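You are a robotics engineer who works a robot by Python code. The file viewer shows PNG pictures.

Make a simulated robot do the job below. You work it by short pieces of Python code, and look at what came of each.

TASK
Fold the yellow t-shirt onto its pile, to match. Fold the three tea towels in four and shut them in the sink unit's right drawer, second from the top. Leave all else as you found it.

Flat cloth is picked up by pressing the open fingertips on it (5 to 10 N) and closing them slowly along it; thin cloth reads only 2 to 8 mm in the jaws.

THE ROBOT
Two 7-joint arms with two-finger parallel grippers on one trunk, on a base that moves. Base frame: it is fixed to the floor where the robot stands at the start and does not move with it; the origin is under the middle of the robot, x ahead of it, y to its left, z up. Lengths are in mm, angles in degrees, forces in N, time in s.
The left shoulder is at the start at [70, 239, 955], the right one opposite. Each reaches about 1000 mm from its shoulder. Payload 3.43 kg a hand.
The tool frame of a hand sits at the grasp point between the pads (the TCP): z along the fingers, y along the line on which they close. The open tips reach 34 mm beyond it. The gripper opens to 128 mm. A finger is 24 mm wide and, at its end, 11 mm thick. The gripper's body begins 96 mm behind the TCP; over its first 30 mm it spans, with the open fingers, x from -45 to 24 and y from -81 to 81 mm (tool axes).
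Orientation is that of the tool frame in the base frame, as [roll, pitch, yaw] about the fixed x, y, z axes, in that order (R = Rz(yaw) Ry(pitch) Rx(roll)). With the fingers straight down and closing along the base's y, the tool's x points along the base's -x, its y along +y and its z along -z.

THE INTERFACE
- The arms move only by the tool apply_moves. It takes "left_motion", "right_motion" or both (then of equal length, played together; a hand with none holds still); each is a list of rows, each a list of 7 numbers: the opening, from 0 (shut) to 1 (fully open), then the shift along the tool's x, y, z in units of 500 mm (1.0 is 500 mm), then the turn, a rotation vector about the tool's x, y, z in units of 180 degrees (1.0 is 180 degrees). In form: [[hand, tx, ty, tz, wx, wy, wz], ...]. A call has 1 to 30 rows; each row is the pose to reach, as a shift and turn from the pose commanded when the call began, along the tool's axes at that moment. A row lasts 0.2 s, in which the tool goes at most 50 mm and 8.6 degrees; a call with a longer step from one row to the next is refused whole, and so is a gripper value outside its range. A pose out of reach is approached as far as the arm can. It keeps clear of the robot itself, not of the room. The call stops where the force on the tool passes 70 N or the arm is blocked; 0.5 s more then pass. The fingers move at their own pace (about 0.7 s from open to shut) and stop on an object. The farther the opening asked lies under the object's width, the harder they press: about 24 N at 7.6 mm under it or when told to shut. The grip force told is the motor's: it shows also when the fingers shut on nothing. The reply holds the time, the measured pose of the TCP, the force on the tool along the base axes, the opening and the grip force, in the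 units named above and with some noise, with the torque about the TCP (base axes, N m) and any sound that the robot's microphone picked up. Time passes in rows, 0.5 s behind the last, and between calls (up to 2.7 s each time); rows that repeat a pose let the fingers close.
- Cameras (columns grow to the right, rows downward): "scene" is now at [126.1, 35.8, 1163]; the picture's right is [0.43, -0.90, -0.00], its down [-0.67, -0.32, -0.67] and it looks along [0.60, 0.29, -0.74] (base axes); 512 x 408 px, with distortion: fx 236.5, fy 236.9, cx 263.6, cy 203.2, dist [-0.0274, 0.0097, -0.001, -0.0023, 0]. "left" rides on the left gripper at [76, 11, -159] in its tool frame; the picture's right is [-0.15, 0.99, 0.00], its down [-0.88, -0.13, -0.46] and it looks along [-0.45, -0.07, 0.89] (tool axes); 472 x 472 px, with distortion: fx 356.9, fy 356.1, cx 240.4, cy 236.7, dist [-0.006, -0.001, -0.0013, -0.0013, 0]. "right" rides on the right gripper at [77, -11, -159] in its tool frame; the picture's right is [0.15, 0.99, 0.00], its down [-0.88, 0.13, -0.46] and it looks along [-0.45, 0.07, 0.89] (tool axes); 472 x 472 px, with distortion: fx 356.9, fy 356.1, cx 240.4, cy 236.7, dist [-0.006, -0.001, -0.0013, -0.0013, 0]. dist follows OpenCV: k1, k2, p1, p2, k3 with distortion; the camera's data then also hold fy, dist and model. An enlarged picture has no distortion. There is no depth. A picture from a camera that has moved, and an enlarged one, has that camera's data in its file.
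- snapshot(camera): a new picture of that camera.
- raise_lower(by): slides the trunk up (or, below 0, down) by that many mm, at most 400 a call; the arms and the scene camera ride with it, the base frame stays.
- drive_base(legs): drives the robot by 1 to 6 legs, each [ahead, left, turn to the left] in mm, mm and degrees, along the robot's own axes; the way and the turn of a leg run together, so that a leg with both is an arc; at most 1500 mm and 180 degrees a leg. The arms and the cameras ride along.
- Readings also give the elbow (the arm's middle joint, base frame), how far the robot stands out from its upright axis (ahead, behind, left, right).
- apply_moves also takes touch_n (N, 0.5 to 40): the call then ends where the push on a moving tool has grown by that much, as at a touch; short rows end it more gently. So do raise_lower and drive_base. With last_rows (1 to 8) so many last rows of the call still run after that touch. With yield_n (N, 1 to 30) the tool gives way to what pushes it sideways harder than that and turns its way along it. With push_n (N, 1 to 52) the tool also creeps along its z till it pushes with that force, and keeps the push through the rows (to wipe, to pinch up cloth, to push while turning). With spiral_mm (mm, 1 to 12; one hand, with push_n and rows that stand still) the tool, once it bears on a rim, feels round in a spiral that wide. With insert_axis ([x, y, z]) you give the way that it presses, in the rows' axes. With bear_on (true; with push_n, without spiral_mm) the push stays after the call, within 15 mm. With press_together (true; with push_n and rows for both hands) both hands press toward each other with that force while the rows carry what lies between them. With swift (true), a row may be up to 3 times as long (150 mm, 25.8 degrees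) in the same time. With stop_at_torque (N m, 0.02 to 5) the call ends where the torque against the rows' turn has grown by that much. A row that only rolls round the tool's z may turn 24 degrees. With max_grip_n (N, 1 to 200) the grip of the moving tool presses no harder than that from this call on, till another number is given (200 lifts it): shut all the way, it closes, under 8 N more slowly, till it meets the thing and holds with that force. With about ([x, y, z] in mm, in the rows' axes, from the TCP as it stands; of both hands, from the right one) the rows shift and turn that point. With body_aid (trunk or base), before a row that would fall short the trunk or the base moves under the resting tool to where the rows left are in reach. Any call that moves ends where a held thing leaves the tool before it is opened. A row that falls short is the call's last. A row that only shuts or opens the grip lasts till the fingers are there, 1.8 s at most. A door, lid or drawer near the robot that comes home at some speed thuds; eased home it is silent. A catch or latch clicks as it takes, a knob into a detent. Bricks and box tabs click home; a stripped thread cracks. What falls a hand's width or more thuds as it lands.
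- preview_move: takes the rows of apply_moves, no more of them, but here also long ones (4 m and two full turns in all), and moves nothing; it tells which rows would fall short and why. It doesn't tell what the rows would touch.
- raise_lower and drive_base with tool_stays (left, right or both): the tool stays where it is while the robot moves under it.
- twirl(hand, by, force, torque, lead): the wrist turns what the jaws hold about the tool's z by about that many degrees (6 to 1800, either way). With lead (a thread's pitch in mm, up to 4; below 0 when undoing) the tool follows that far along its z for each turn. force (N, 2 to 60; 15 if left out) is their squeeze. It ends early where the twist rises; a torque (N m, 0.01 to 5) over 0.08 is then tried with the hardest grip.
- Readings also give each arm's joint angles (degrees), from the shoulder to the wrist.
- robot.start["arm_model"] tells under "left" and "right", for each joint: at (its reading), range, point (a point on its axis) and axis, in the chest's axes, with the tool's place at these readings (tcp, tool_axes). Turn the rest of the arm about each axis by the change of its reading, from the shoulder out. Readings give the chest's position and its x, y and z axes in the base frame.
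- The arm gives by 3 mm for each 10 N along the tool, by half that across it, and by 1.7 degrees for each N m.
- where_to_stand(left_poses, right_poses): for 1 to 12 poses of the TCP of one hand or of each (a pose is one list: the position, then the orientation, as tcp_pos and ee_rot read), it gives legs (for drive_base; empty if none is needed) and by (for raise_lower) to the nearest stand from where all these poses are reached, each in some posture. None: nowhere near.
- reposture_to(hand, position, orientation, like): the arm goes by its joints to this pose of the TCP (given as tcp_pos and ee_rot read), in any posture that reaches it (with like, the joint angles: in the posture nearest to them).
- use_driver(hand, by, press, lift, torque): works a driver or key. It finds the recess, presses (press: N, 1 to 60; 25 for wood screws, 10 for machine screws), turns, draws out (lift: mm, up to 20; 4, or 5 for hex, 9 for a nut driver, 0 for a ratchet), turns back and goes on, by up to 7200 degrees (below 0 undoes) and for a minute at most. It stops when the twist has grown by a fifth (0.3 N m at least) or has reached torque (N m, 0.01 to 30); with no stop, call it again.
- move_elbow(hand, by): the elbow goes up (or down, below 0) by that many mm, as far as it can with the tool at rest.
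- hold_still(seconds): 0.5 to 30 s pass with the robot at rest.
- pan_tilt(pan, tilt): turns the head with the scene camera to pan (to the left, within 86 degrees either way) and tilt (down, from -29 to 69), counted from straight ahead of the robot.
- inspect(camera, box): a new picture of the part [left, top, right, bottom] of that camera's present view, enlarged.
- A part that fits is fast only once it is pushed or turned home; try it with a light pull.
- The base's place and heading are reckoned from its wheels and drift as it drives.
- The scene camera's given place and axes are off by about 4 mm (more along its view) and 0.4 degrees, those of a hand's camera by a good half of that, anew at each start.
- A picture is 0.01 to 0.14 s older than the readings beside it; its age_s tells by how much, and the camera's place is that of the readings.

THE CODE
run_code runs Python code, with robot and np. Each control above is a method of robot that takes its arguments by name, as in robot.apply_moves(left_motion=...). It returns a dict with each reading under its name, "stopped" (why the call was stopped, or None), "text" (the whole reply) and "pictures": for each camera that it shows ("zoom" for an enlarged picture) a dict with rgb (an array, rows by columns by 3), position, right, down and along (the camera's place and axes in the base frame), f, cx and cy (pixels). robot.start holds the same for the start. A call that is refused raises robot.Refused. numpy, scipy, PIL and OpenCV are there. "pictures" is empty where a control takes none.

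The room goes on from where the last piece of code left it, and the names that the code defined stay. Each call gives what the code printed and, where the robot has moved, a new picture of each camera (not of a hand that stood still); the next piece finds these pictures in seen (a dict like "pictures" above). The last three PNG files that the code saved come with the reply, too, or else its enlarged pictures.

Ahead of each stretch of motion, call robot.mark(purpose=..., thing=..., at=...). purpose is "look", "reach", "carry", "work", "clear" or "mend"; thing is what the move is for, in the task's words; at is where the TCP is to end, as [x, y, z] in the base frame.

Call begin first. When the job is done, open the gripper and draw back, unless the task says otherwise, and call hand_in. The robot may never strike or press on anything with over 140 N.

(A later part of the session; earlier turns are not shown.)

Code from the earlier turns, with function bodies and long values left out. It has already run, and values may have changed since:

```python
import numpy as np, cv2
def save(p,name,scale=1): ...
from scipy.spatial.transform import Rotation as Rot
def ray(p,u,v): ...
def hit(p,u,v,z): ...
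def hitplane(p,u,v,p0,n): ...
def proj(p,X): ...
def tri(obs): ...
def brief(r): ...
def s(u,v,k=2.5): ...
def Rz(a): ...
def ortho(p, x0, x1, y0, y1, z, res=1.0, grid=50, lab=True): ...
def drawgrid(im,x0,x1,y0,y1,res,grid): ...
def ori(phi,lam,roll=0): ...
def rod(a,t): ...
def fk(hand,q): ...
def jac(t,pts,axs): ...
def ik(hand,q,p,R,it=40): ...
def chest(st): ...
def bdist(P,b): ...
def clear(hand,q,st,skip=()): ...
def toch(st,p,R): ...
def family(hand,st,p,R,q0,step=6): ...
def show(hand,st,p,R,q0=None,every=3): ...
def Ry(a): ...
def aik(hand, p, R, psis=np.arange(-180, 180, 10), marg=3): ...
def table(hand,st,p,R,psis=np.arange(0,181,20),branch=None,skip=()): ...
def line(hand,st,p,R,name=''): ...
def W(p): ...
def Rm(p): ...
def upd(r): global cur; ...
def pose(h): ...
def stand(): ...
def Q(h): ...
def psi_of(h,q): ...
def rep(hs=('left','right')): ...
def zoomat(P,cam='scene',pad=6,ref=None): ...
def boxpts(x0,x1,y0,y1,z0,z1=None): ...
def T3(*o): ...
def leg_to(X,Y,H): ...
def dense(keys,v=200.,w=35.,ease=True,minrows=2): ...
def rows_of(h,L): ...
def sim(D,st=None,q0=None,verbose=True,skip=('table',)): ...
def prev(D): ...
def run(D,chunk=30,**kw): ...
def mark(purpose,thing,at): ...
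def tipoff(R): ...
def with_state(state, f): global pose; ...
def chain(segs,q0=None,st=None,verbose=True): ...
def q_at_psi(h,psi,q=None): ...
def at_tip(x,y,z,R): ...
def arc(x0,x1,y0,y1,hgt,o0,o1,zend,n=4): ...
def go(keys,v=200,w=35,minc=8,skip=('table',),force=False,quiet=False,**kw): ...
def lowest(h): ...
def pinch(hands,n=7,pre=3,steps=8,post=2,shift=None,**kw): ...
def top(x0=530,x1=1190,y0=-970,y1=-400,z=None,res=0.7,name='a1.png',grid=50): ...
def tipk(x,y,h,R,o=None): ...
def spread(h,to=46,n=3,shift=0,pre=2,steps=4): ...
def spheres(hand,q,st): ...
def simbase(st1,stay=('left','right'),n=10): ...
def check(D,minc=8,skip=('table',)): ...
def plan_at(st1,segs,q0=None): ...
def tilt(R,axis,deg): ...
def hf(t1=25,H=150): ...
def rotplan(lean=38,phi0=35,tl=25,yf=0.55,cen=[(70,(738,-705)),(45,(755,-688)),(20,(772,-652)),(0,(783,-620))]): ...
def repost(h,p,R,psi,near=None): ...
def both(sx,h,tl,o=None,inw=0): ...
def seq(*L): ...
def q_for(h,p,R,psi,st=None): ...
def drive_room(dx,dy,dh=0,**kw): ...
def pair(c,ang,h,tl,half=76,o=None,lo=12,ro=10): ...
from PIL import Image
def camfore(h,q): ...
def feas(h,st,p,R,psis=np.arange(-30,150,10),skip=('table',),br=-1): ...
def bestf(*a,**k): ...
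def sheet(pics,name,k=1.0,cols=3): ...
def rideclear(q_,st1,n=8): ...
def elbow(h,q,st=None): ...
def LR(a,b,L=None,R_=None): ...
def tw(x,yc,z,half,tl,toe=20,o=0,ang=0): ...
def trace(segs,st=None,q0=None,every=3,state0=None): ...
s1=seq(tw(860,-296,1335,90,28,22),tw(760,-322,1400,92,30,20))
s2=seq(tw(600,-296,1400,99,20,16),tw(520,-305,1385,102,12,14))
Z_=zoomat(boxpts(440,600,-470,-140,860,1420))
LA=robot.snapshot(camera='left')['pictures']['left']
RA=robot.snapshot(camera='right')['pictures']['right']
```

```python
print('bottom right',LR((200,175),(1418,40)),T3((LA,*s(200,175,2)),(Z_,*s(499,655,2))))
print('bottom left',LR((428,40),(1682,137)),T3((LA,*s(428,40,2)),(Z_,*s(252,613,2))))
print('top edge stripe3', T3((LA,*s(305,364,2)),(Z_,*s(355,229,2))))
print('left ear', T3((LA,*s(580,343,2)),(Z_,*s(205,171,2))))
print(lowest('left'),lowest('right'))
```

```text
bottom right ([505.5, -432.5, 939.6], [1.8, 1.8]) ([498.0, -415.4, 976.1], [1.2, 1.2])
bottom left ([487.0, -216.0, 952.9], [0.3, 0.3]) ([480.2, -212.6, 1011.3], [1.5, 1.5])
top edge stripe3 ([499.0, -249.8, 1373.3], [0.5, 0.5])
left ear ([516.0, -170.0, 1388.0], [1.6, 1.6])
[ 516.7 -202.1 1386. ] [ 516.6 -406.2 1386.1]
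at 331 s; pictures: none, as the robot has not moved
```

```python
HW=105
s3=seq(tw(500,-365,1290,HW,10,14),tw(490,-395,1172,HW,9,14))
s4=seq(tw(620,-395,1178,HW,14,14),tw(730,-395,1110,HW,19,14))
trace([s3,s4],every=4)
mark('work','red tea towel',s4['left'][-1][0])
go(s3,v=150)
Z_=zoomat(boxpts(440,600,-570,-220,700,1200)); save(Z_,'a2.png',2)
```

```text
0  |l [ 518 -207 1416] q[105  24 -79 108  97 -98  71] psi88 cf20 411wshelf/body |r [ 518 -410 1416] q[106  39 -81 113  99 -97  62] psi86 cf15 126wallR/elbow
4  |l [ 502 -268 1305] q[ 96  17 -85 110  89 -92  79] psi90 cf28 389kettle/elbow |r [ 502 -476 1305] q[ 97  49 -85 122  91 -91  58] psi87 cf18 65wallR/elbow
8  |l [ 494 -291 1207] q[ 89  14 -91 109  79 -87  82] psi90 cf31 340kettle/elbow |r [ 494 -499 1207] q[ 88  53 -90 124  80 -84  57] psi90 cf23 46wallR/elbow

0  |l [ 502 -291 1208] q[ 89  14 -91 108  79 -87  81] psi91 cf31 341kettle/elbow |r [ 502 -499 1208] q[ 88  52 -90 122  80 -84  56] psi90 cf23 48wallR/elbow
4  |l [ 642 -290 1210] q[ 89  12 -91  86  76 -81  62] psi91 cf27 251shelf/body |r [ 642 -500 1210] q[ 87  44 -89  99  78 -78  41] psi89 cf21 92wallR/elbow
8  |l [ 728 -290 1145] q[ 83   7 -93  67  71 -71  50] psi90 cf29 151shelf/body |r [ 728 -500 1145] q[ 82  37 -90  81  74 -68  32] psi90 cf27 135wallR/elbow

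left rows 11 err 0.1 clear (340, 'kettle', 'elbow', 10) table (520, 10) psi 88..90 end 90 lim 17 q [ 89.  14. -91. 109.  79. -87.  82.]
right rows 11 err 0.1 clear (46, 'wallR', 'elbow', 10) table (520, 10) psi 86..90 end 90 lim 18 q [ 88.  53. -90. 124.  80. -84.  57.]
 arms apart (61, 0)
  >> ["left joints allow a turn about the tool's z of: [250.0, -100.0]", "right joints allow a turn about the tool's z of: [110.0, -230.0]", 'stops so far: 1']
t 334.4 stopped None stand [ -33.3 -252.4   -0.2 1456.2]
 l p [ 494.7 -291.4 1207.4] z [0.15, -0.04, -0.99] y [0.24, 0.97, 0.0] F [-0.1  0.4  0.1] w 2.1 g 23.8
    q [ 89.  14. -91. 110.  79. -88.  82.] psi 90 clear (341, 'kettle', 'elbow')
 r p [ 495.3 -500.2 1206.9] z [0.15, 0.04, -0.99] y [-0.24, 0.97, -0.0] F [ 1.6 -1.4 -0.1] w 2.1 g 23.7
    q [ 88.  53. -90. 124.  80. -85.  57.] psi 90 clear (44, 'wallR', 'elbow')
at 334 s; pictures: scene, right, left, a2.png
```

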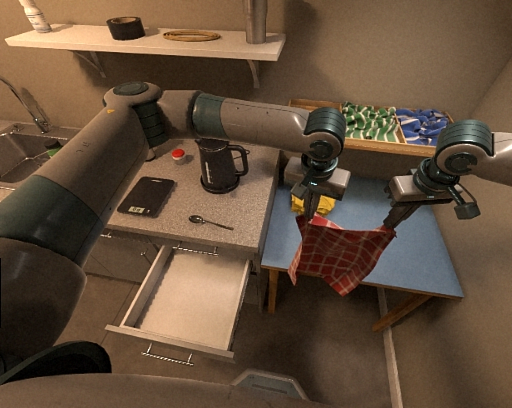

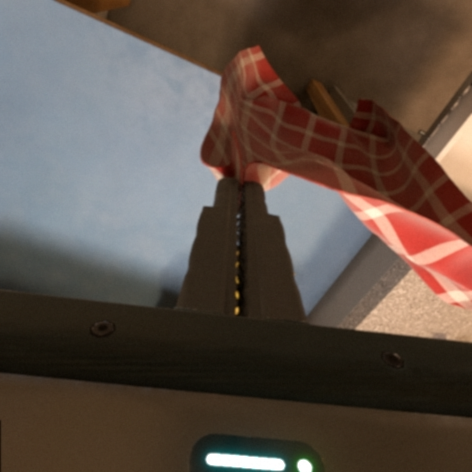

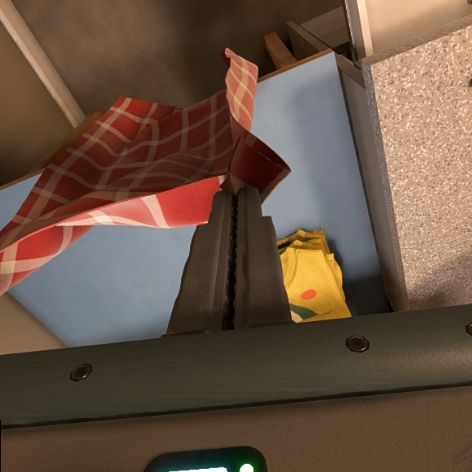

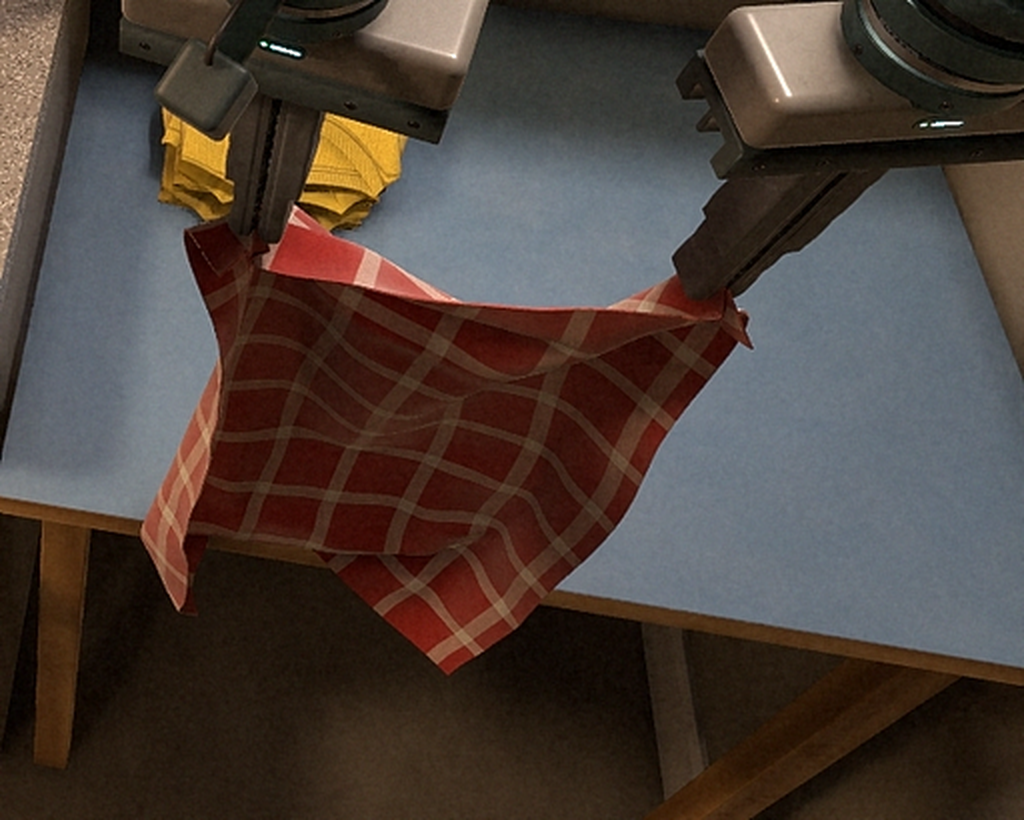

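```python
Z_=zoomat(boxpts(440,600,-570,-220,700,1000)); save(Z_,'a2.png',2)
a=robot.inspect(camera='left',box=[40,20,300,240])['pictures']['zoom']; b=robot.inspect(camera='right',box=[190,10,450,230])['pictures']['zoom']
Image.fromarray(np.hstack([a['rgb'],b['rgb']])).resize((1888,944),Image.LANCZOS).save('hands.png')
```

```text
at 334 s; pictures: a2.png, hands.png
```

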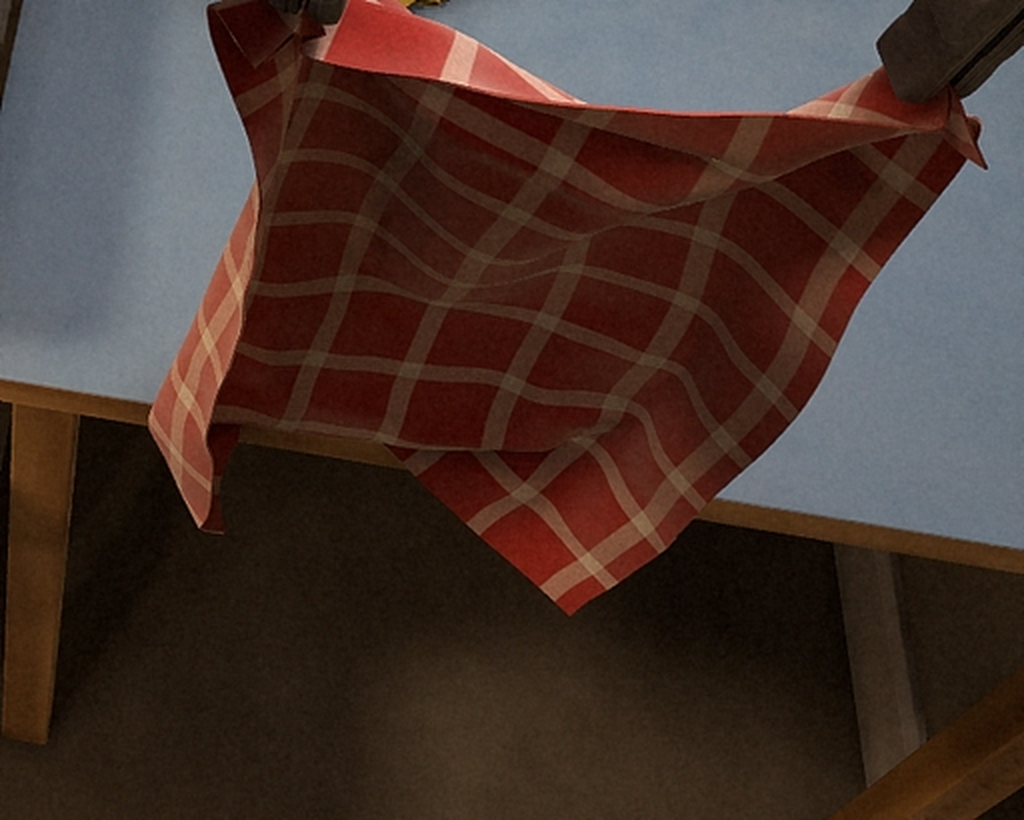

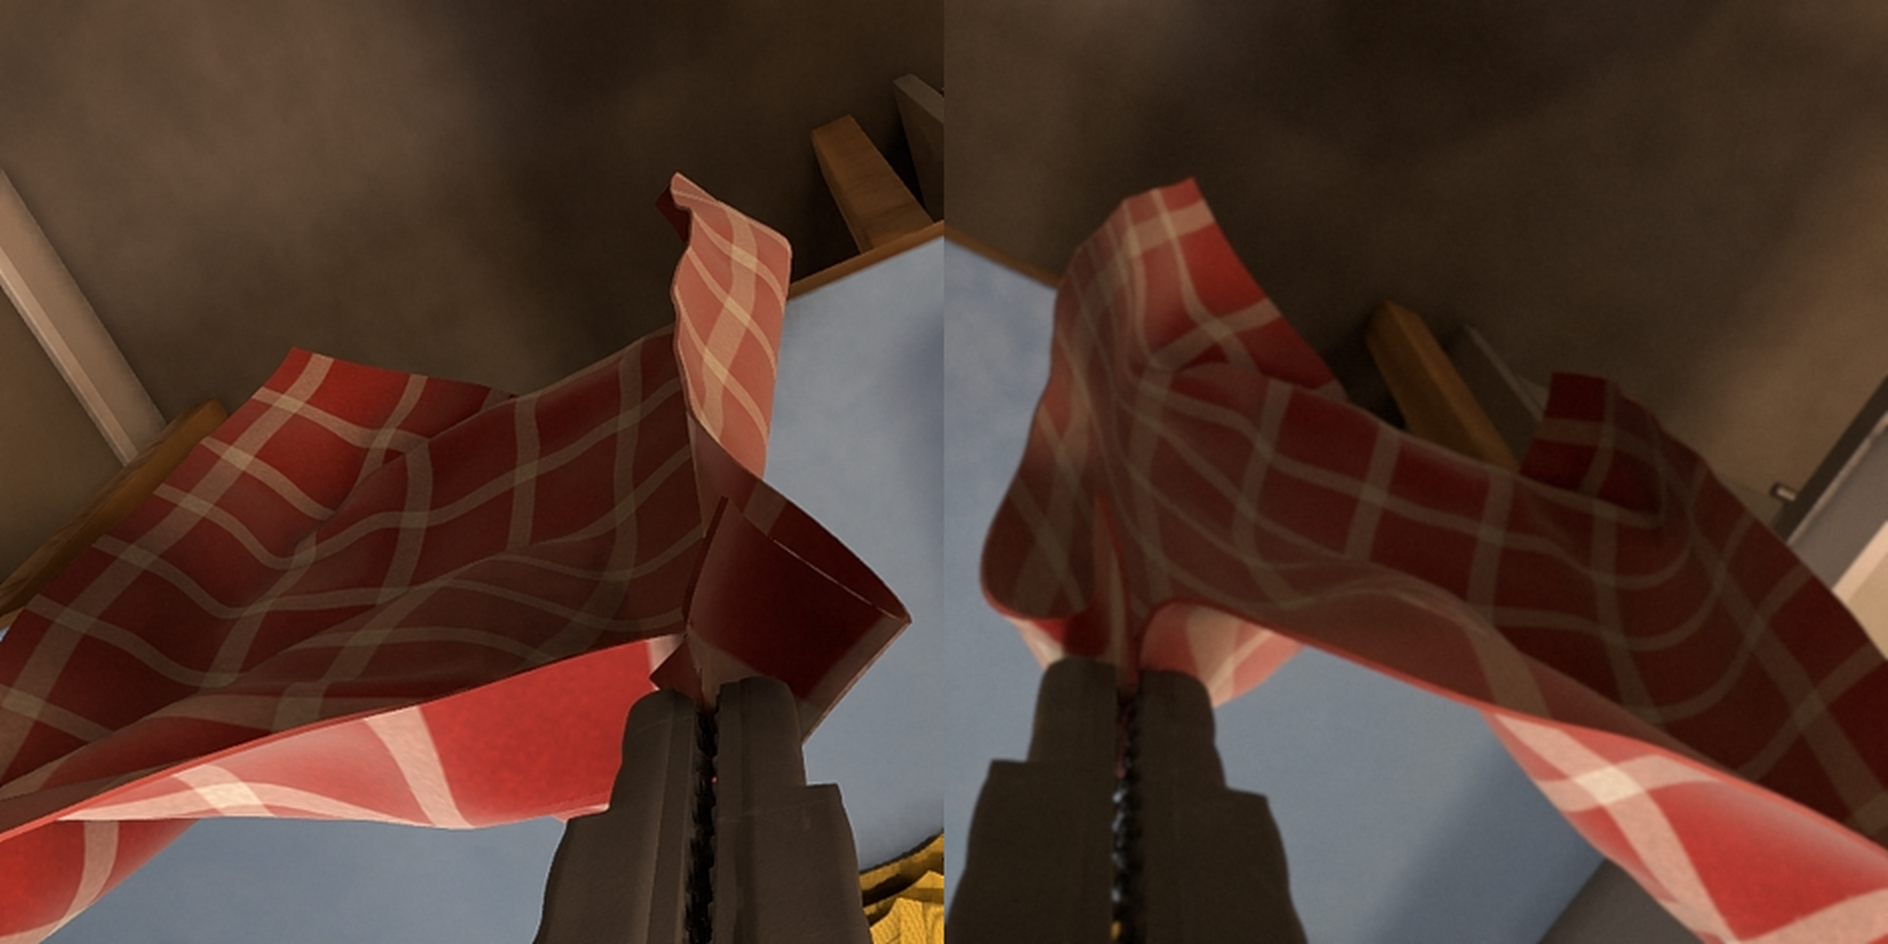

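```python
mark('mend','red tea towel',(425,-291,1200))
r=upd(robot.drive_base(legs=[leg_to(-112,-250,0)])); print(lowest('left'),lowest('right'))
x_=(lowest('left')[0]+lowest('right')[0])/2
s3=seq(tw(x_,-392,1218,HW,9,14),tw(x_+3,-392,1160,HW,9,14))
go(s3,v=90)
Z_=zoomat(boxpts(400,600,-570,-220,700,1000)); save(Z_,'a2.png',2)
```

```text
[ 423.3 -291.  1170.9] [ 424.  -501.2 1171.4]
left rows 9 err 0.1 clear (388, 'kettle', 'elbow', 8) table (517, 8) psi 90..90 end 90 lim 25 q [ 88.  14. -92. 109.  78. -87.  81.]
right rows 9 err 0.1 clear (46, 'wallR', 'elbow', 0) table (517, 8) psi 88..90 end 90 lim 20 q [ 86.  52. -90. 123.  79. -84.  58.]
 arms apart (62, 3)
  >> ["left joints allow a turn about the tool's z of: [250.0, -100.0]", "right joints allow a turn about the tool's z of: [110.0, -230.0]", 'stops so far: 1']
t 338.9 stopped None stand [-103.  -254.5   -0.1 1456.1]
 l p [ 428.9 -288.  1196. ] z [0.15, -0.04, -0.99] y [0.24, 0.97, -0.0] F [-0.1  0.   0.7] w 2.1 g 23.7
    q [ 88.  14. -91. 109.  78. -88.  81.] psi 90 clear (390, 'kettle', 'elbow')
 r p [ 428.4 -496.4 1195.9] z [0.16, 0.04, -0.99] y [-0.24, 0.97, -0.0] F [ 1.1 -0.7  0.2] w 2.1 g 24.5
    q [ 86.  52. -89. 124.  79. -85.  58.] psi 89 clear (46, 'wallR', 'elbow')
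at 339 s; pictures: scene, right, left, a2.png
```

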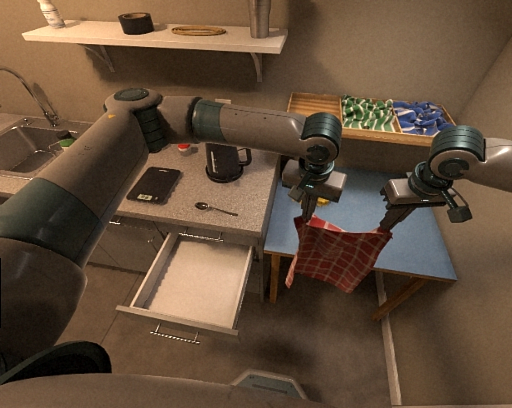

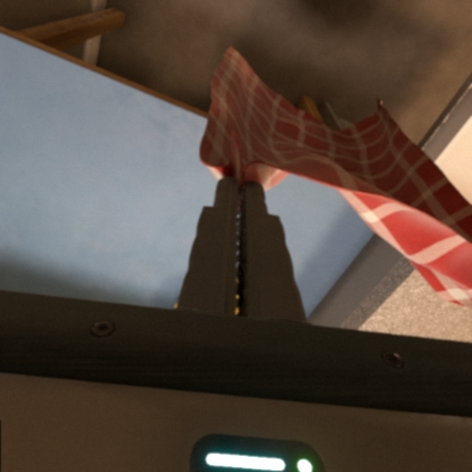

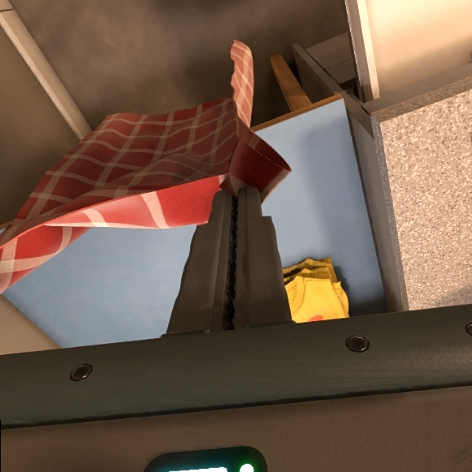

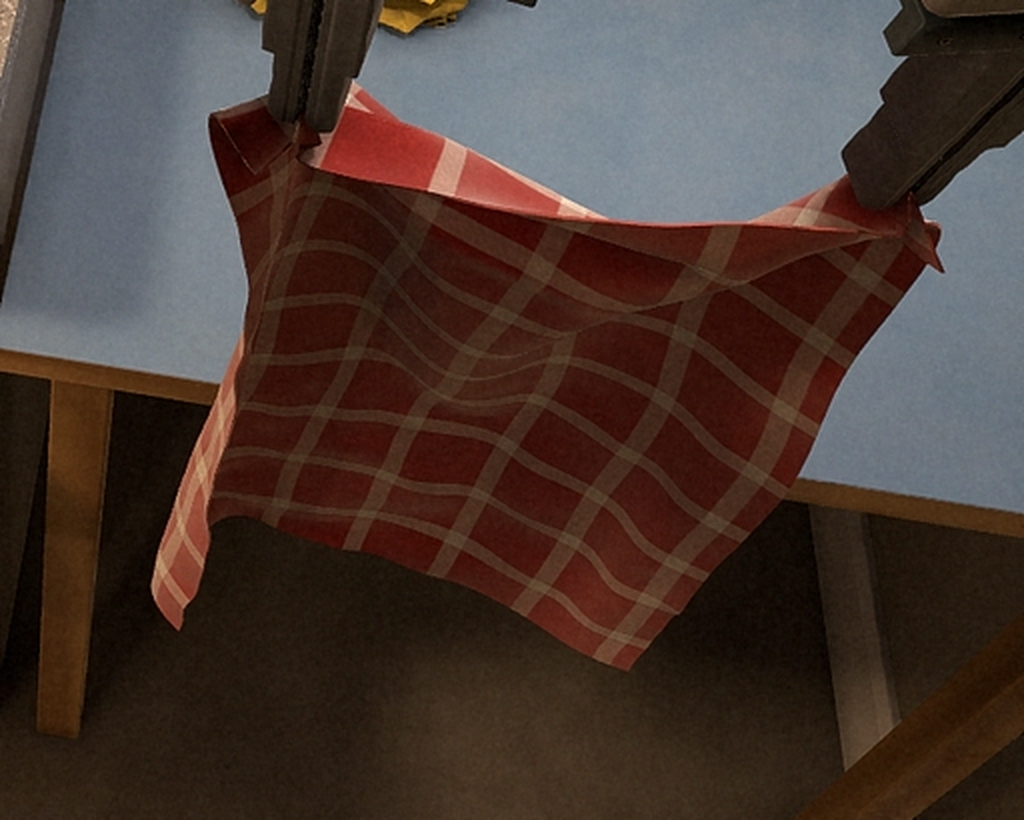

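```python
def tw2(x,yc,z,half,tl,toeL=20,toeR=20,o=0):
    A=ori(-toeL,tl); B=ori(toeR,tl)
    return {'left':(at_tip(x,yc+half,z,A),A,o),'right':(at_tip(x,yc-half,z,B),B,o)}
mark('work','red tea towel',(760,-290,1075))
s3=seq(tw2(455,-392,1040,HW,10,28,16))
go(s3,v=130,quiet=True)
r=upd(robot.drive_base(legs=[leg_to(15,-254,0)])); rep(); print(lowest('left'),lowest('right'))
s4=seq(tw2(680,-395,1055,HW,16,26,18),tw2(745,-395,1045,HW,19,25,18))
go(s4,v=110)
Z_=zoomat(boxpts(480,800,-570,-220,720,1050)); save(Z_,'a2.png',2)
```

```text
>> ["left joints allow a turn about the tool's z of: [240.0, -140.0]", "right joints allow a turn about the tool's z of: [130.0, -230.0]", 'stops so far: 1']
t 343.5 stopped None stand [  18.1 -253.2    0.2 1455.8]
 l p [ 579.7 -285.5 1075.9] z [0.16, -0.08, -0.98] y [0.47, 0.88, 0.0] F [-0.1  0.4  0.3] w 2.1 g 23.5
    q [ 79.  14. -98. 101.  68. -76.  62.] psi 91 clear (246, 'shelf', 'body')
 r p [ 580.9 -491.7 1075.6] z [0.17, 0.05, -0.98] y [-0.28, 0.96, 0.0] F [ 2.3 -0.9  0.3] w 2.1 g 23.7
    q [ 76.  49. -94. 114.  67. -74.  52.] psi 93 clear (65, 'wallR', 'elbow')
[ 576.3 -283.5 1040.7] [ 577.1 -492.8 1040.4]
left rows 11 err 0.1 clear (101, 'shelf', 'body', 10) table (385, 10) psi 90..91 end 90 lim 33 q [ 78.  10. -95.  73.  68. -65.  43.]
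right rows 11 err 0.1 clear (67, 'wallR', 'elbow', 0) table (385, 10) psi 92..93 end 92 lim 31 q [ 76.  40. -92.  87.  70. -63.  33.]
 arms apart (66, 0)
  >> ["left joints allow a turn about the tool's z of: [220.0, -170.0]", "right joints allow a turn about the tool's z of: [210.0, -210.0]", 'stops so far: 1']
t 346.6 stopped None stand [  19.7 -253.     0.2 1456.6]
 l p [ 743.9 -289.2 1079.8] z [0.3, -0.14, -0.94] y [0.43, 0.9, -0.0] F [-0.6  0.   0.4] w 2.1 g 24.3
    q [ 78.  10. -95.  74.  67. -66.  44.] psi 90 clear (104, 'shelf', 'body')
 r p [ 743.8 -500.8 1079.6] z [0.31, 0.1, -0.95] y [-0.31, 0.95, -0.0] F [ 1.1 -1.8  0.6] w 2.1 g 24.2
    q [ 76.  41. -91.  88.  69. -63.  33.] psi 91 clear (110, 'shelf', 'body')
at 347 s; pictures: scene, right, left, a2.png
```

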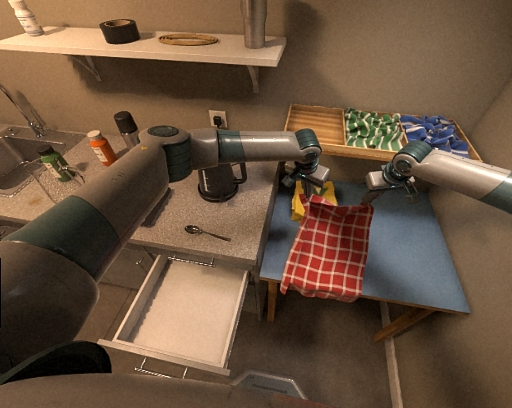

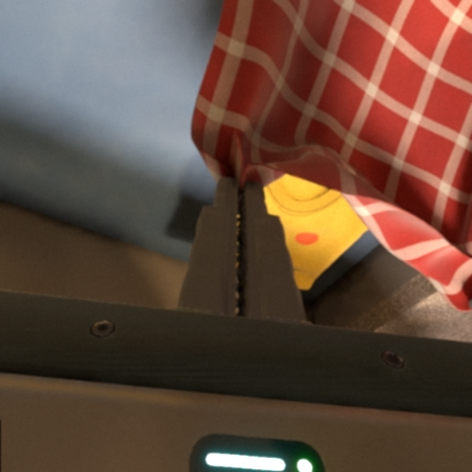

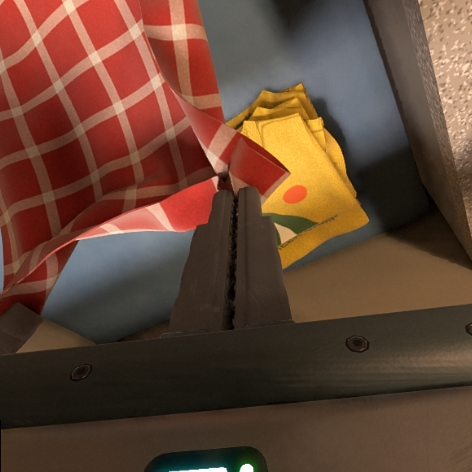

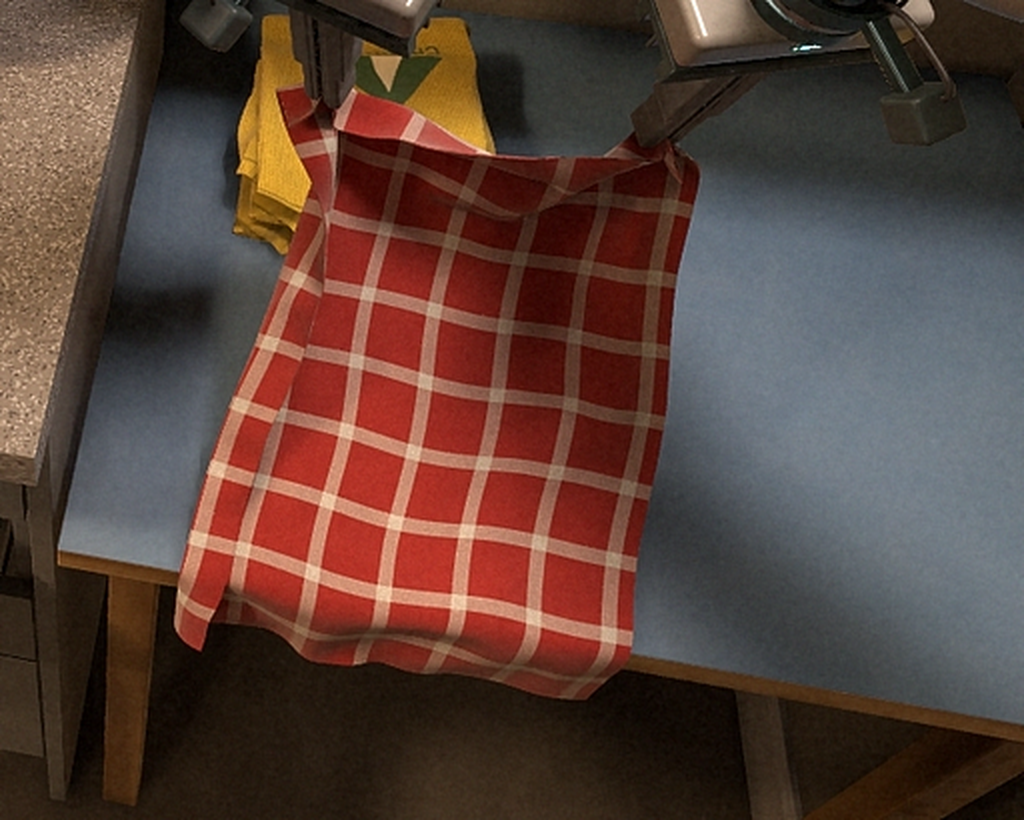

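```python
def twy(x,yc,z,half,tl,phL,toeR=16,o=0,dxL=0,dzL=0):
    A=tilt(ori(phL,0),(0,1,0),-tl); B=ori(toeR,tl)
    return {'left':(at_tip(x+dxL,yc+half,z+dzL,A),A,o),'right':(at_tip(x,yc-half,z,B),B,o)}
s5=seq(twy(645,-392,1145,103,13,-60),twy(548,-388,1165,100,9,-105))
trace([s5],every=4)
mark('mend','red tea towel',s5['left'][-1][0]); go(s5,v=120,quiet=True); rep()
Z_=zoomat(boxpts(480,700,-570,-200,720,1170)); save(Z_,'a2.png',2)
```

```text
0  |l [ 740 -290 1084] q[ 78  10 -95  74  68 -66  43] psi90 cf30 105shelf/body |r [ 740 -501 1084] q[ 76  41 -91  88  69 -64  34] psi91 cf30 112shelf/body
4  |l [ 674 -297 1159] q[ 87  10 -97  87  74 -77  32] psi94 cf19 184shelf/body |r [ 678 -497 1160] q[ 82  46 -90 102  74 -75  42] psi90 cf24 85wallR/elbow
8  |l [ 609 -296 1189] q[ 92  11 -98  98  79 -82  15] psi97 cf11 251shelf/body |r [ 615 -492 1190] q[ 85  49 -89 113  77 -81  49] psi89 cf22 68wallR/elbow
12  |l [ 555 -282 1199] q[ 94  13 -99 108  82 -82  -4] psi98 cf14 294shelf/body |r [ 562 -488 1200] q[ 86  51 -89 122  79 -84  55] psi89 cf22 56wallR/elbow
14  |l [ 545 -278 1199] q[ 94  14 -99 110  82 -82  -8] psi98 cf15 302shelf/body |r [ 552 -487 1200] q[ 86  51 -89 123  79 -85  56] psi89 cf22 55wallR/elbow

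  >> ["left joints allow a turn about the tool's z of: [160.0, -190.0]", "right joints allow a turn about the tool's z of: [120.0, -230.0]", 'stops so far: 1']
t 350.8 stopped None stand [  18.7 -253.3    0.2 1458.8]
 l p [ 545.9 -279.5 1199.8] z [0.15, 0.0, -0.99] y [0.96, -0.26, 0.15] F [0.5 0.2 0.2] w 2.1 g 24.0
    q [ 94.  13. -98. 110.  82. -83.  -8.] psi 98 clear (305, 'shelf', 'body')
 r p [ 553.5 -487.  1200.6] z [0.15, 0.05, -0.99] y [-0.27, 0.96, 0.01] F [ 1.5 -0.6  0.3] w 2.1 g 23.9
    q [ 86.  52. -89. 123.  79. -84.  56.] psi 89 clear (52, 'wallR', 'elbow')
at 351 s; pictures: scene, right, left, a2.png
```

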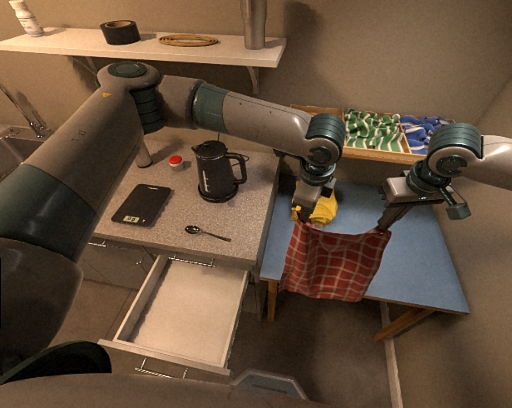

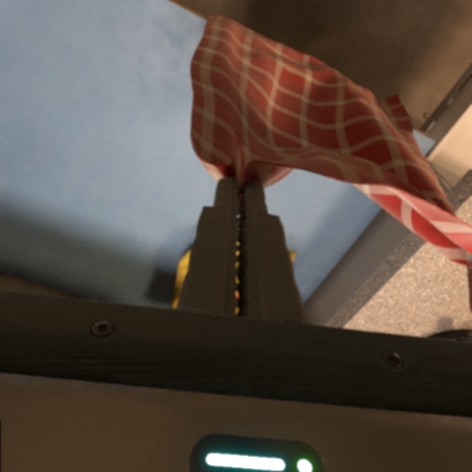

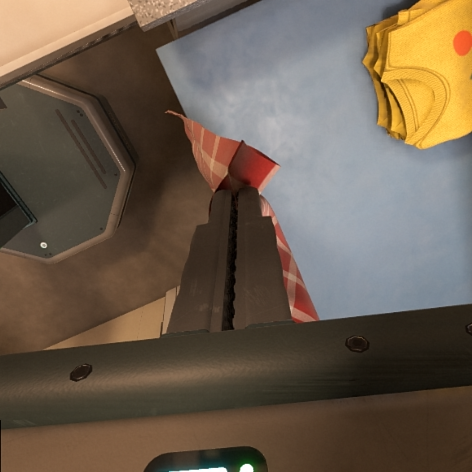

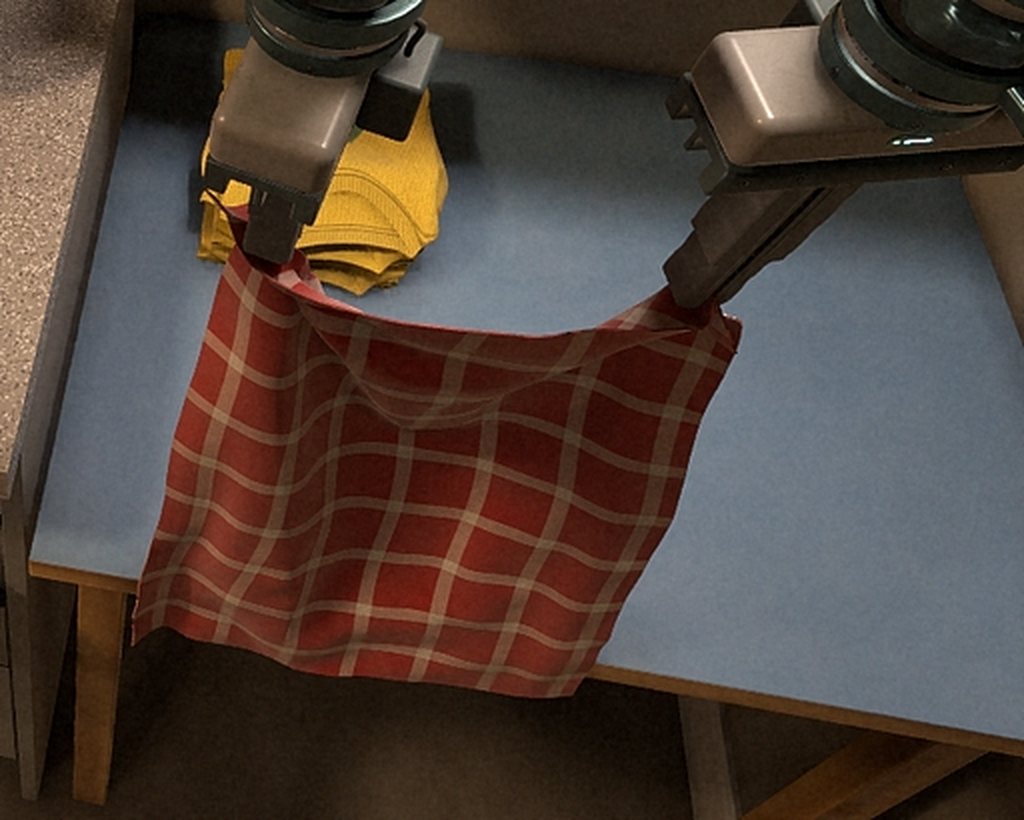

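```python
s5=seq(twy(660,-392,1135,101,13,-105),twy(780,-395,1075,102,18,-105))
mark('work','red tea towel',s5['left'][-1][0]); go(s5,v=110,quiet=True); rep()
Z_=zoomat(boxpts(480,800,-570,-200,720,1050)); save(Z_,'a2.png',2)
z=top(480,860,-620,-170,z=783,res=0.5,name='top.png',grid=20)
```

```text
>> ["left joints allow a turn about the tool's z of: [130.0, -250.0]", "right joints allow a turn about the tool's z of: [150.0, -200.0]", 'stops so far: 1']
t 354.6 stopped None stand [  19.9 -253.2    0.2 1456.1]
 l p [ 772.2 -282.9 1108. ] z [0.31, 0.0, -0.95] y [0.92, -0.26, 0.29] F [-0.5  0.4  0.7] w 2.1 g 24.5
    q [  85.    4. -103.   66.   74.  -68.  -38.] psi 99 clear (81, 'shelf', 'body')
 r p [ 778.9 -495.9 1110.4] z [0.3, 0.08, -0.95] y [-0.28, 0.96, -0.0] F [ 1.4 -1.2 -0.1] w 2.1 g 24.3
    q [ 79.  37. -90.  80.  73. -66.  30.] psi 90 clear (91, 'shelf', 'body')
at 356 s; pictures: scene, right, left, a2.png, top.png
```

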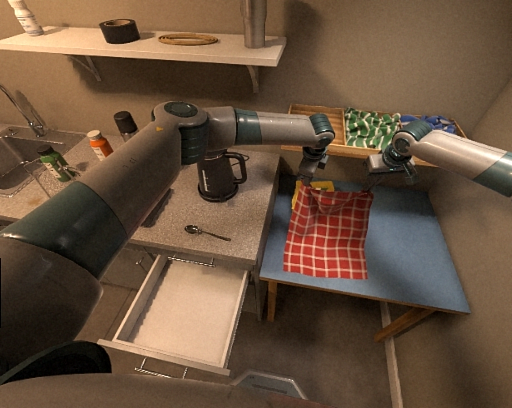

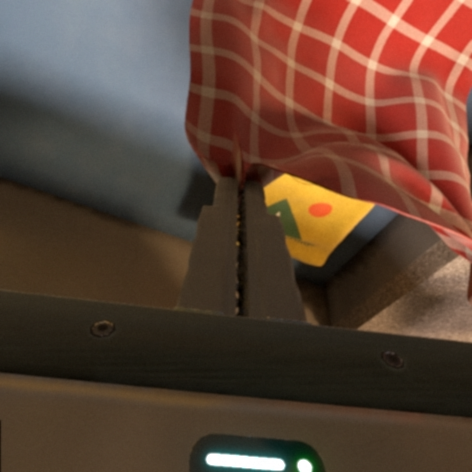

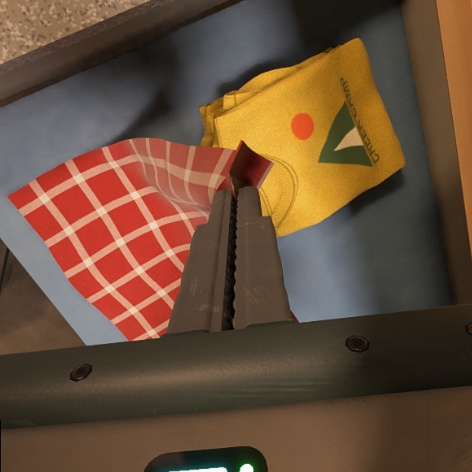

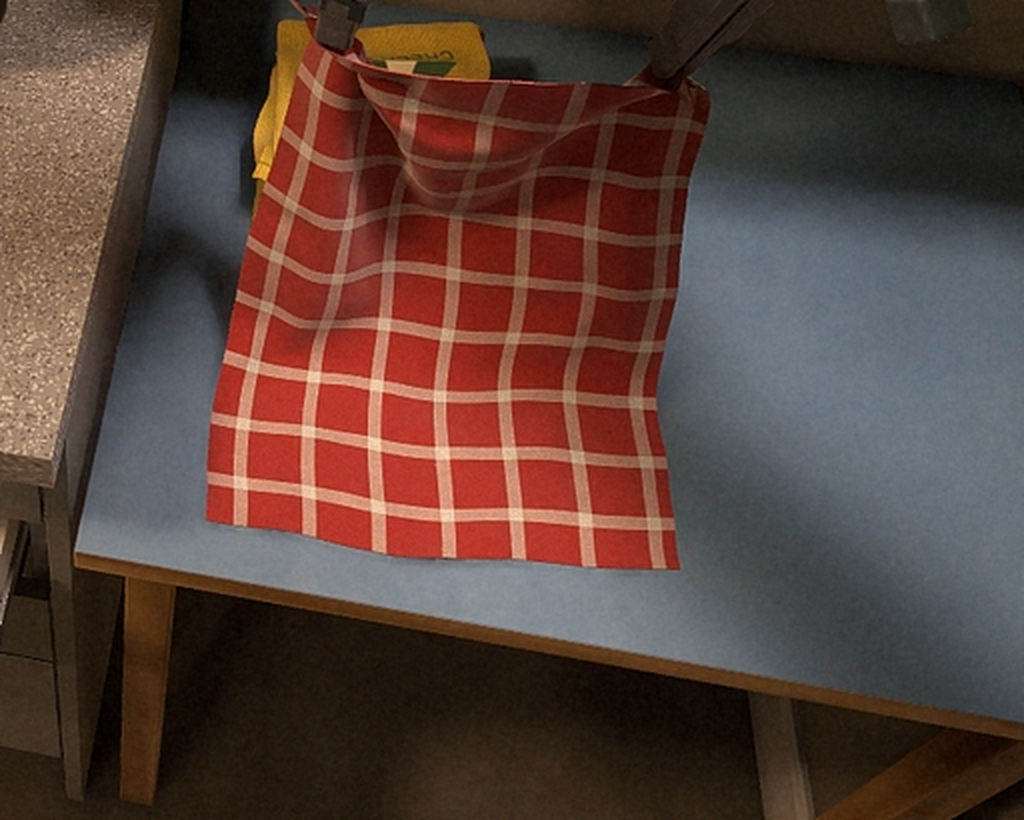

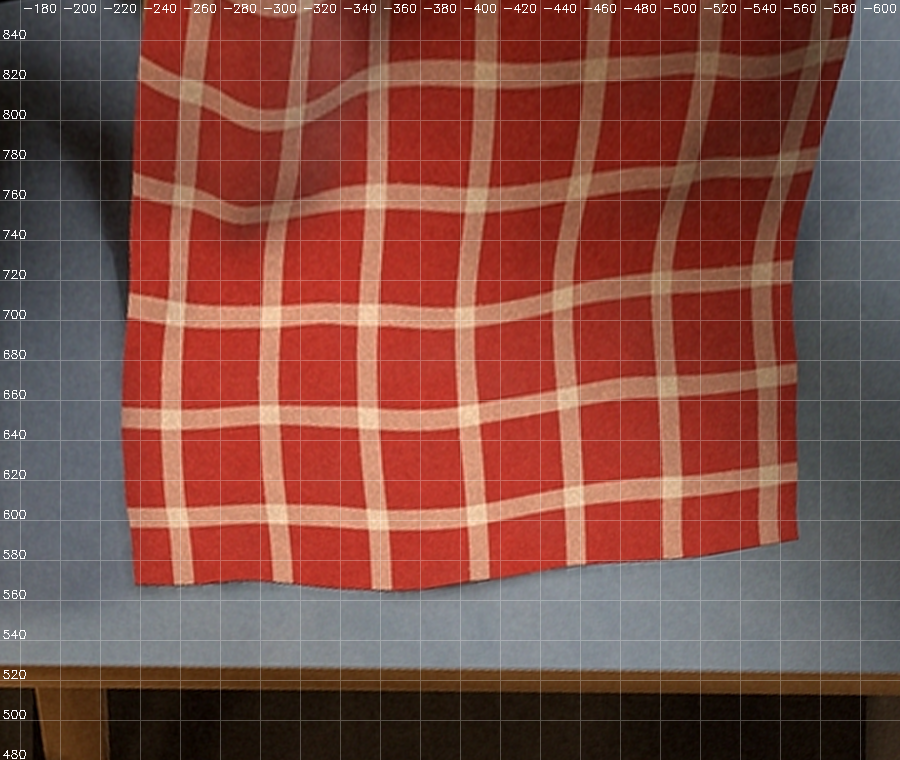

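```python
Rb=ori(-25,18)
def rt(t,th,R): t=np.array(t,float); return Rot.from_rotvec(t/np.linalg.norm(t)*np.radians(th)).as_matrix()@R
def k2(xl,yl,zl,A,xr,yr,zr,B,o=0): return {'left':(at_tip(xl,yl,zl,A),A,o),'right':(at_tip(xr,yr,zr,B),B,o)}
A0=tilt(ori(-105,0),(0,1,0),-19); A1=rt((0.45,0,-0.9),70,Rb); A2=rt((0.75,0,-0.65),55,Rb); A3=rt((0.85,0,-0.5),45,ori(-25,12))
B0=ori(16,19); B3=rt((1,0,0),7,ori(16,12))
s6=seq(k2(788,-305,1012,A0,806,-509,1012,B0),k2(702,-308,953,A1,724,-512,953,B0),k2(636,-310,893,A2,658,-514,893,rt((1,0,0),5,ori(16,15))),k2(599,-311,830,A3,622,-516,828,B3))
trace([s6],every=4); chain([s6]); print(A3[:,2],B3[:,2])
```

```text
0  |l [ 774 -284 1102] q[  84    4 -103   64   74  -68  -39] psi99 cf33 73shelf/body |r [ 783 -497 1105] q[ 78  36 -90  78  73 -65  29] psi90 cf28 80shelf/body
4  |l [ 728 -300 1005] q[  77    0 -107   63   67  -67  -25] psi99 cf31 105shelf/body |r [ 756 -512 1007] q[ 70  38 -93  79  67 -56  32] psi93 cf33 96shelf/body
8  |l [ 640 -310  946] q[  71   -6 -114   70   56  -79   14] psi99 cf17 209shelf/body |r [ 677 -515  950] q[ 64  43 -94  88  62 -52  39] psi96 cf34 93switch/elbow
12  |l [ 586 -319  867] q[  45   -9  -84   54   21 -101   19] psi57 cf-7 155counter/body ERR64 |r [ 627 -519  869] q[ 57  43 -96  85  63 -46  36] psi99 cf36 89switch/elbow
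13  |l [ 583 -319  861] q[  44   -9  -84   53   21 -101   20] psi57 cf-7 143counter/body ERR72 |r [ 625 -520  863] q[ 57  43 -96  84  63 -45  36] psi99 cf36 90switch/elbow

left rows 14 err 71.7 clear (59, 'shelf', 'body', 2) table (120, 13) psi 56..100 end 57 lim 14 q [  44.   -9.  -84.   53.   21. -101.   20.]
right rows 14 err 0.0 clear (47, 'shelf', 'body', 2) table (164, 13) psi 90..99 end 99 lim 50 q [ 57.  43. -96.  84.  63. -45.  36.]
 arms apart (35, 10)
[ 0.3  0.5 -0.8] [ 0.2  0.2 -1. ]
at 356 s; pictures: none, as the robot has not moved
```

```python
A1=tilt(ori(-100,0),(0,1,0),-17); A2=tilt(ori(-90,-3),(0,1,0),-14); A3=tilt(ori(-80,-5),(0,1,0),-10)
s6=seq(k2(790,-302,1012,A0,806,-507,1012,B0),k2(706,-306,953,A1,724,-511,953,B0),k2(640,-309,893,A2,658,-514,893,ori(16,15)),k2(604,-311,832,A3,622,-516,830,ori(16,12)))
trace([s6],every=4)
mark('work','red tea towel',s6['left'][-1][0]); go(s6,v=130,quiet=True); rep()
Z_=zoomat(boxpts(520,840,-590,-200,780,900)); save(Z_,'a2.png',2)
z=top(500,860,-620,-170,z=783,res=0.5,name='top.png',grid=20)
```

```text
0  |l [ 774 -284 1102] q[  84    4 -103   64   74  -68  -39] psi99 cf33 72shelf/body |r [ 784 -497 1104] q[ 78  36 -90  78  73 -65  29] psi90 cf28 79shelf/body
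4  |l [ 721 -295 1000] q[  77    4 -107   69   66  -63  -26] psi99 cf33 115shelf/body |r [ 745 -511 1003] q[ 70  39 -93  81  65 -56  34] psi94 cf33 108shelf/body
8  |l [ 610 -303  893] q[  67    2 -110   73   59  -67    0] psi95 cf27 148counter/cam |r [ 638 -515  894] q[ 60  41 -97  88  57 -54  43] psi98 cf34 98switch/elbow
10  |l [ 597 -304  866] q[  64    0 -110   69   60  -67    3] psi93 cf27 128counter/cam |r [ 625 -515  865] q[ 58  40 -98  86  56 -52  43] psi99 cf35 102switch/elbow

  >> ["left joints allow a turn about the tool's z of: [180.0, -210.0]", "right joints allow a turn about the tool's z of: [200.0, -240.0]", 'stops so far: 1']
t 359.3 stopped None stand [  18.8 -253.5    0.2 1456.2]
 l p [ 597.1 -305.1  865.5] z [0.16, 0.08, -0.98] y [0.97, 0.17, 0.18] F [-0.1  0.6  0.6] w 2.1 g 24.2
    q [  64.    0. -109.   69.   58.  -67.    3.] psi 92 clear (132, 'counter', 'cam')
 r p [ 623.8 -515.6  865.7] z [0.2, 0.06, -0.98] y [-0.27, 0.96, -0.0] F [ 1.5 -1.5  0.5] w 2.1 g 24.0
    q [ 59.  40. -98.  86.  56. -53.  43.] psi 98 clear (100, 'switch', 'elbow')
at 359 s; pictures: scene, right, left, a2.png, top.png
```

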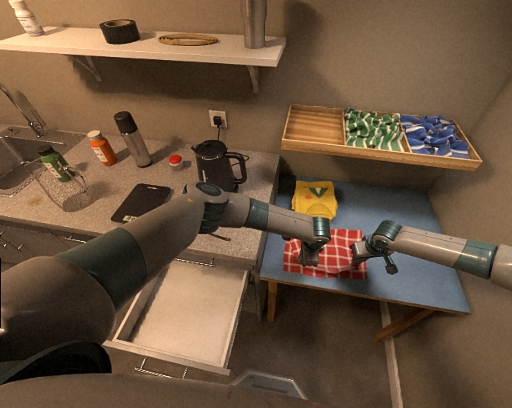

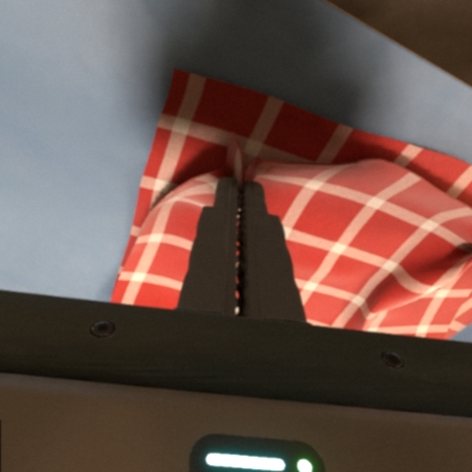

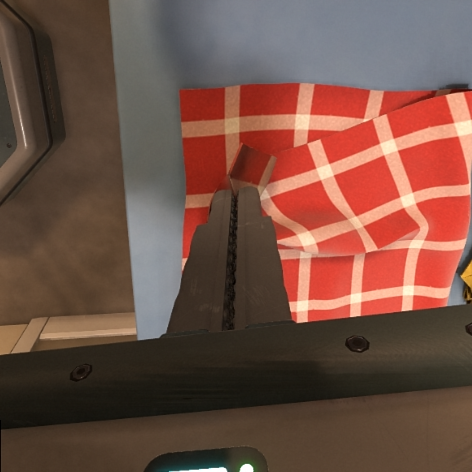

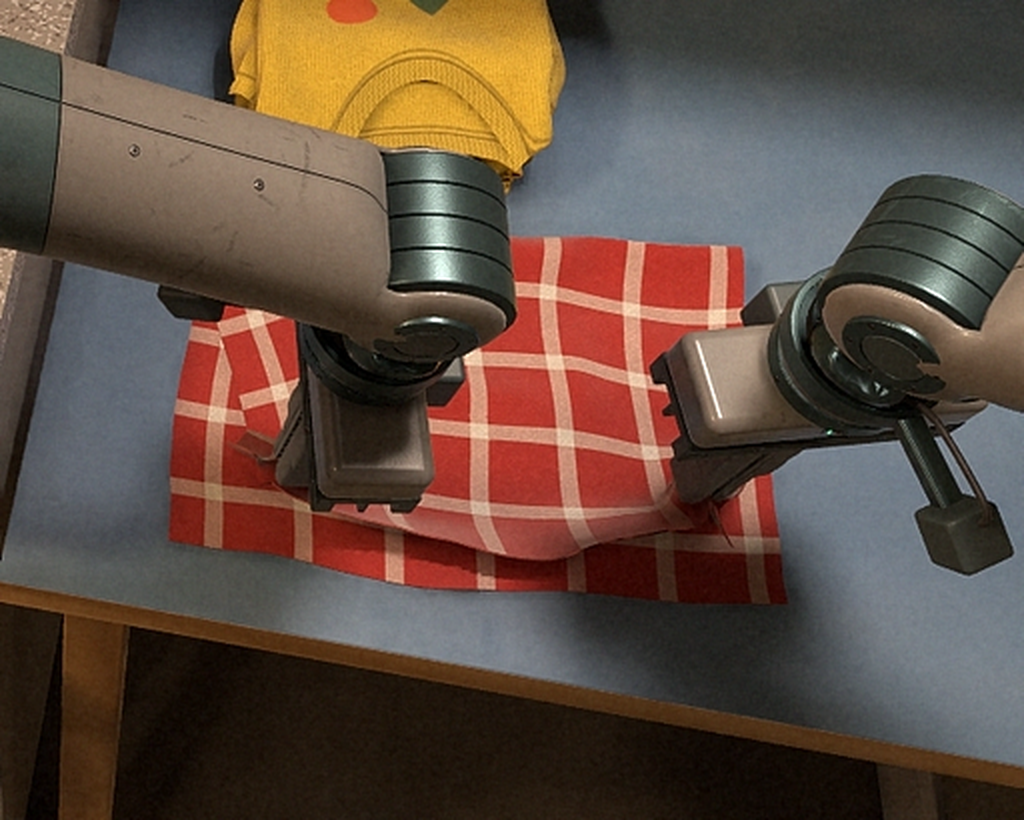

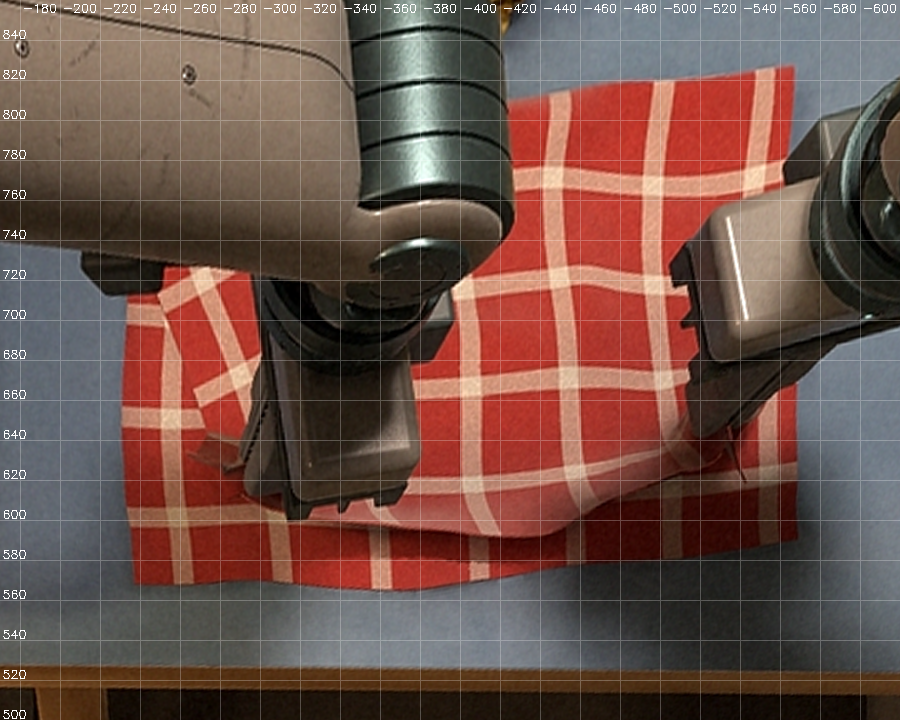

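```python
A4=tilt(ori(-62,-3),(0,1,0),-10); B4=ori(16,12)
s7=seq(k2(588,-306,812,A4,609,-517,788,B4))
go(s7,v=60,quiet=True)
p,R_=pose('left')
go({'left':[(p,R_,14),(p+[-2,6,2],R_,34)]},v=40,quiet=True); rep()
Z_=zoomat(boxpts(520,840,-590,-200,780,900)); save(Z_,'a2.png',2)
a=robot.inspect(camera='left',box=[130,50,470,390])['pictures']['zoom']; save(a,'a1.png',2)
```

```text
>> ["left joints allow a turn about the tool's z of: [200.0, -190.0]", "right joints allow a turn about the tool's z of: [200.0, -240.0]", 'stops so far: 1']
  >> ["left joints allow a turn about the tool's z of: [200.0, -190.0]", 'stops so far: 1']
t 362.6 stopped None stand [  18.6 -253.4    0.2 1456.3]
 l p [ 585.5 -310.6  847.9] z [0.14, 0.05, -0.99] y [0.87, 0.47, 0.15] F [-0.2 -0.1  0.5] w 34.2 g 0.1
    q [  60.    1. -106.   68.   56.  -66.   19.] psi 88 clear (118, 'counter', 'cam')
 r p [ 611.4 -516.6  824. ] z [0.2, 0.06, -0.98] y [-0.27, 0.96, 0.0] F [ 1.  -1.5  0.6] w 2.1 g 24.1
    q [ 54.  39. -98.  82.  53. -49.  44.] psi 99 clear (109, 'switch', 'elbow')
at 363 s; pictures: scene, right, left, a2.png, a1.png
```

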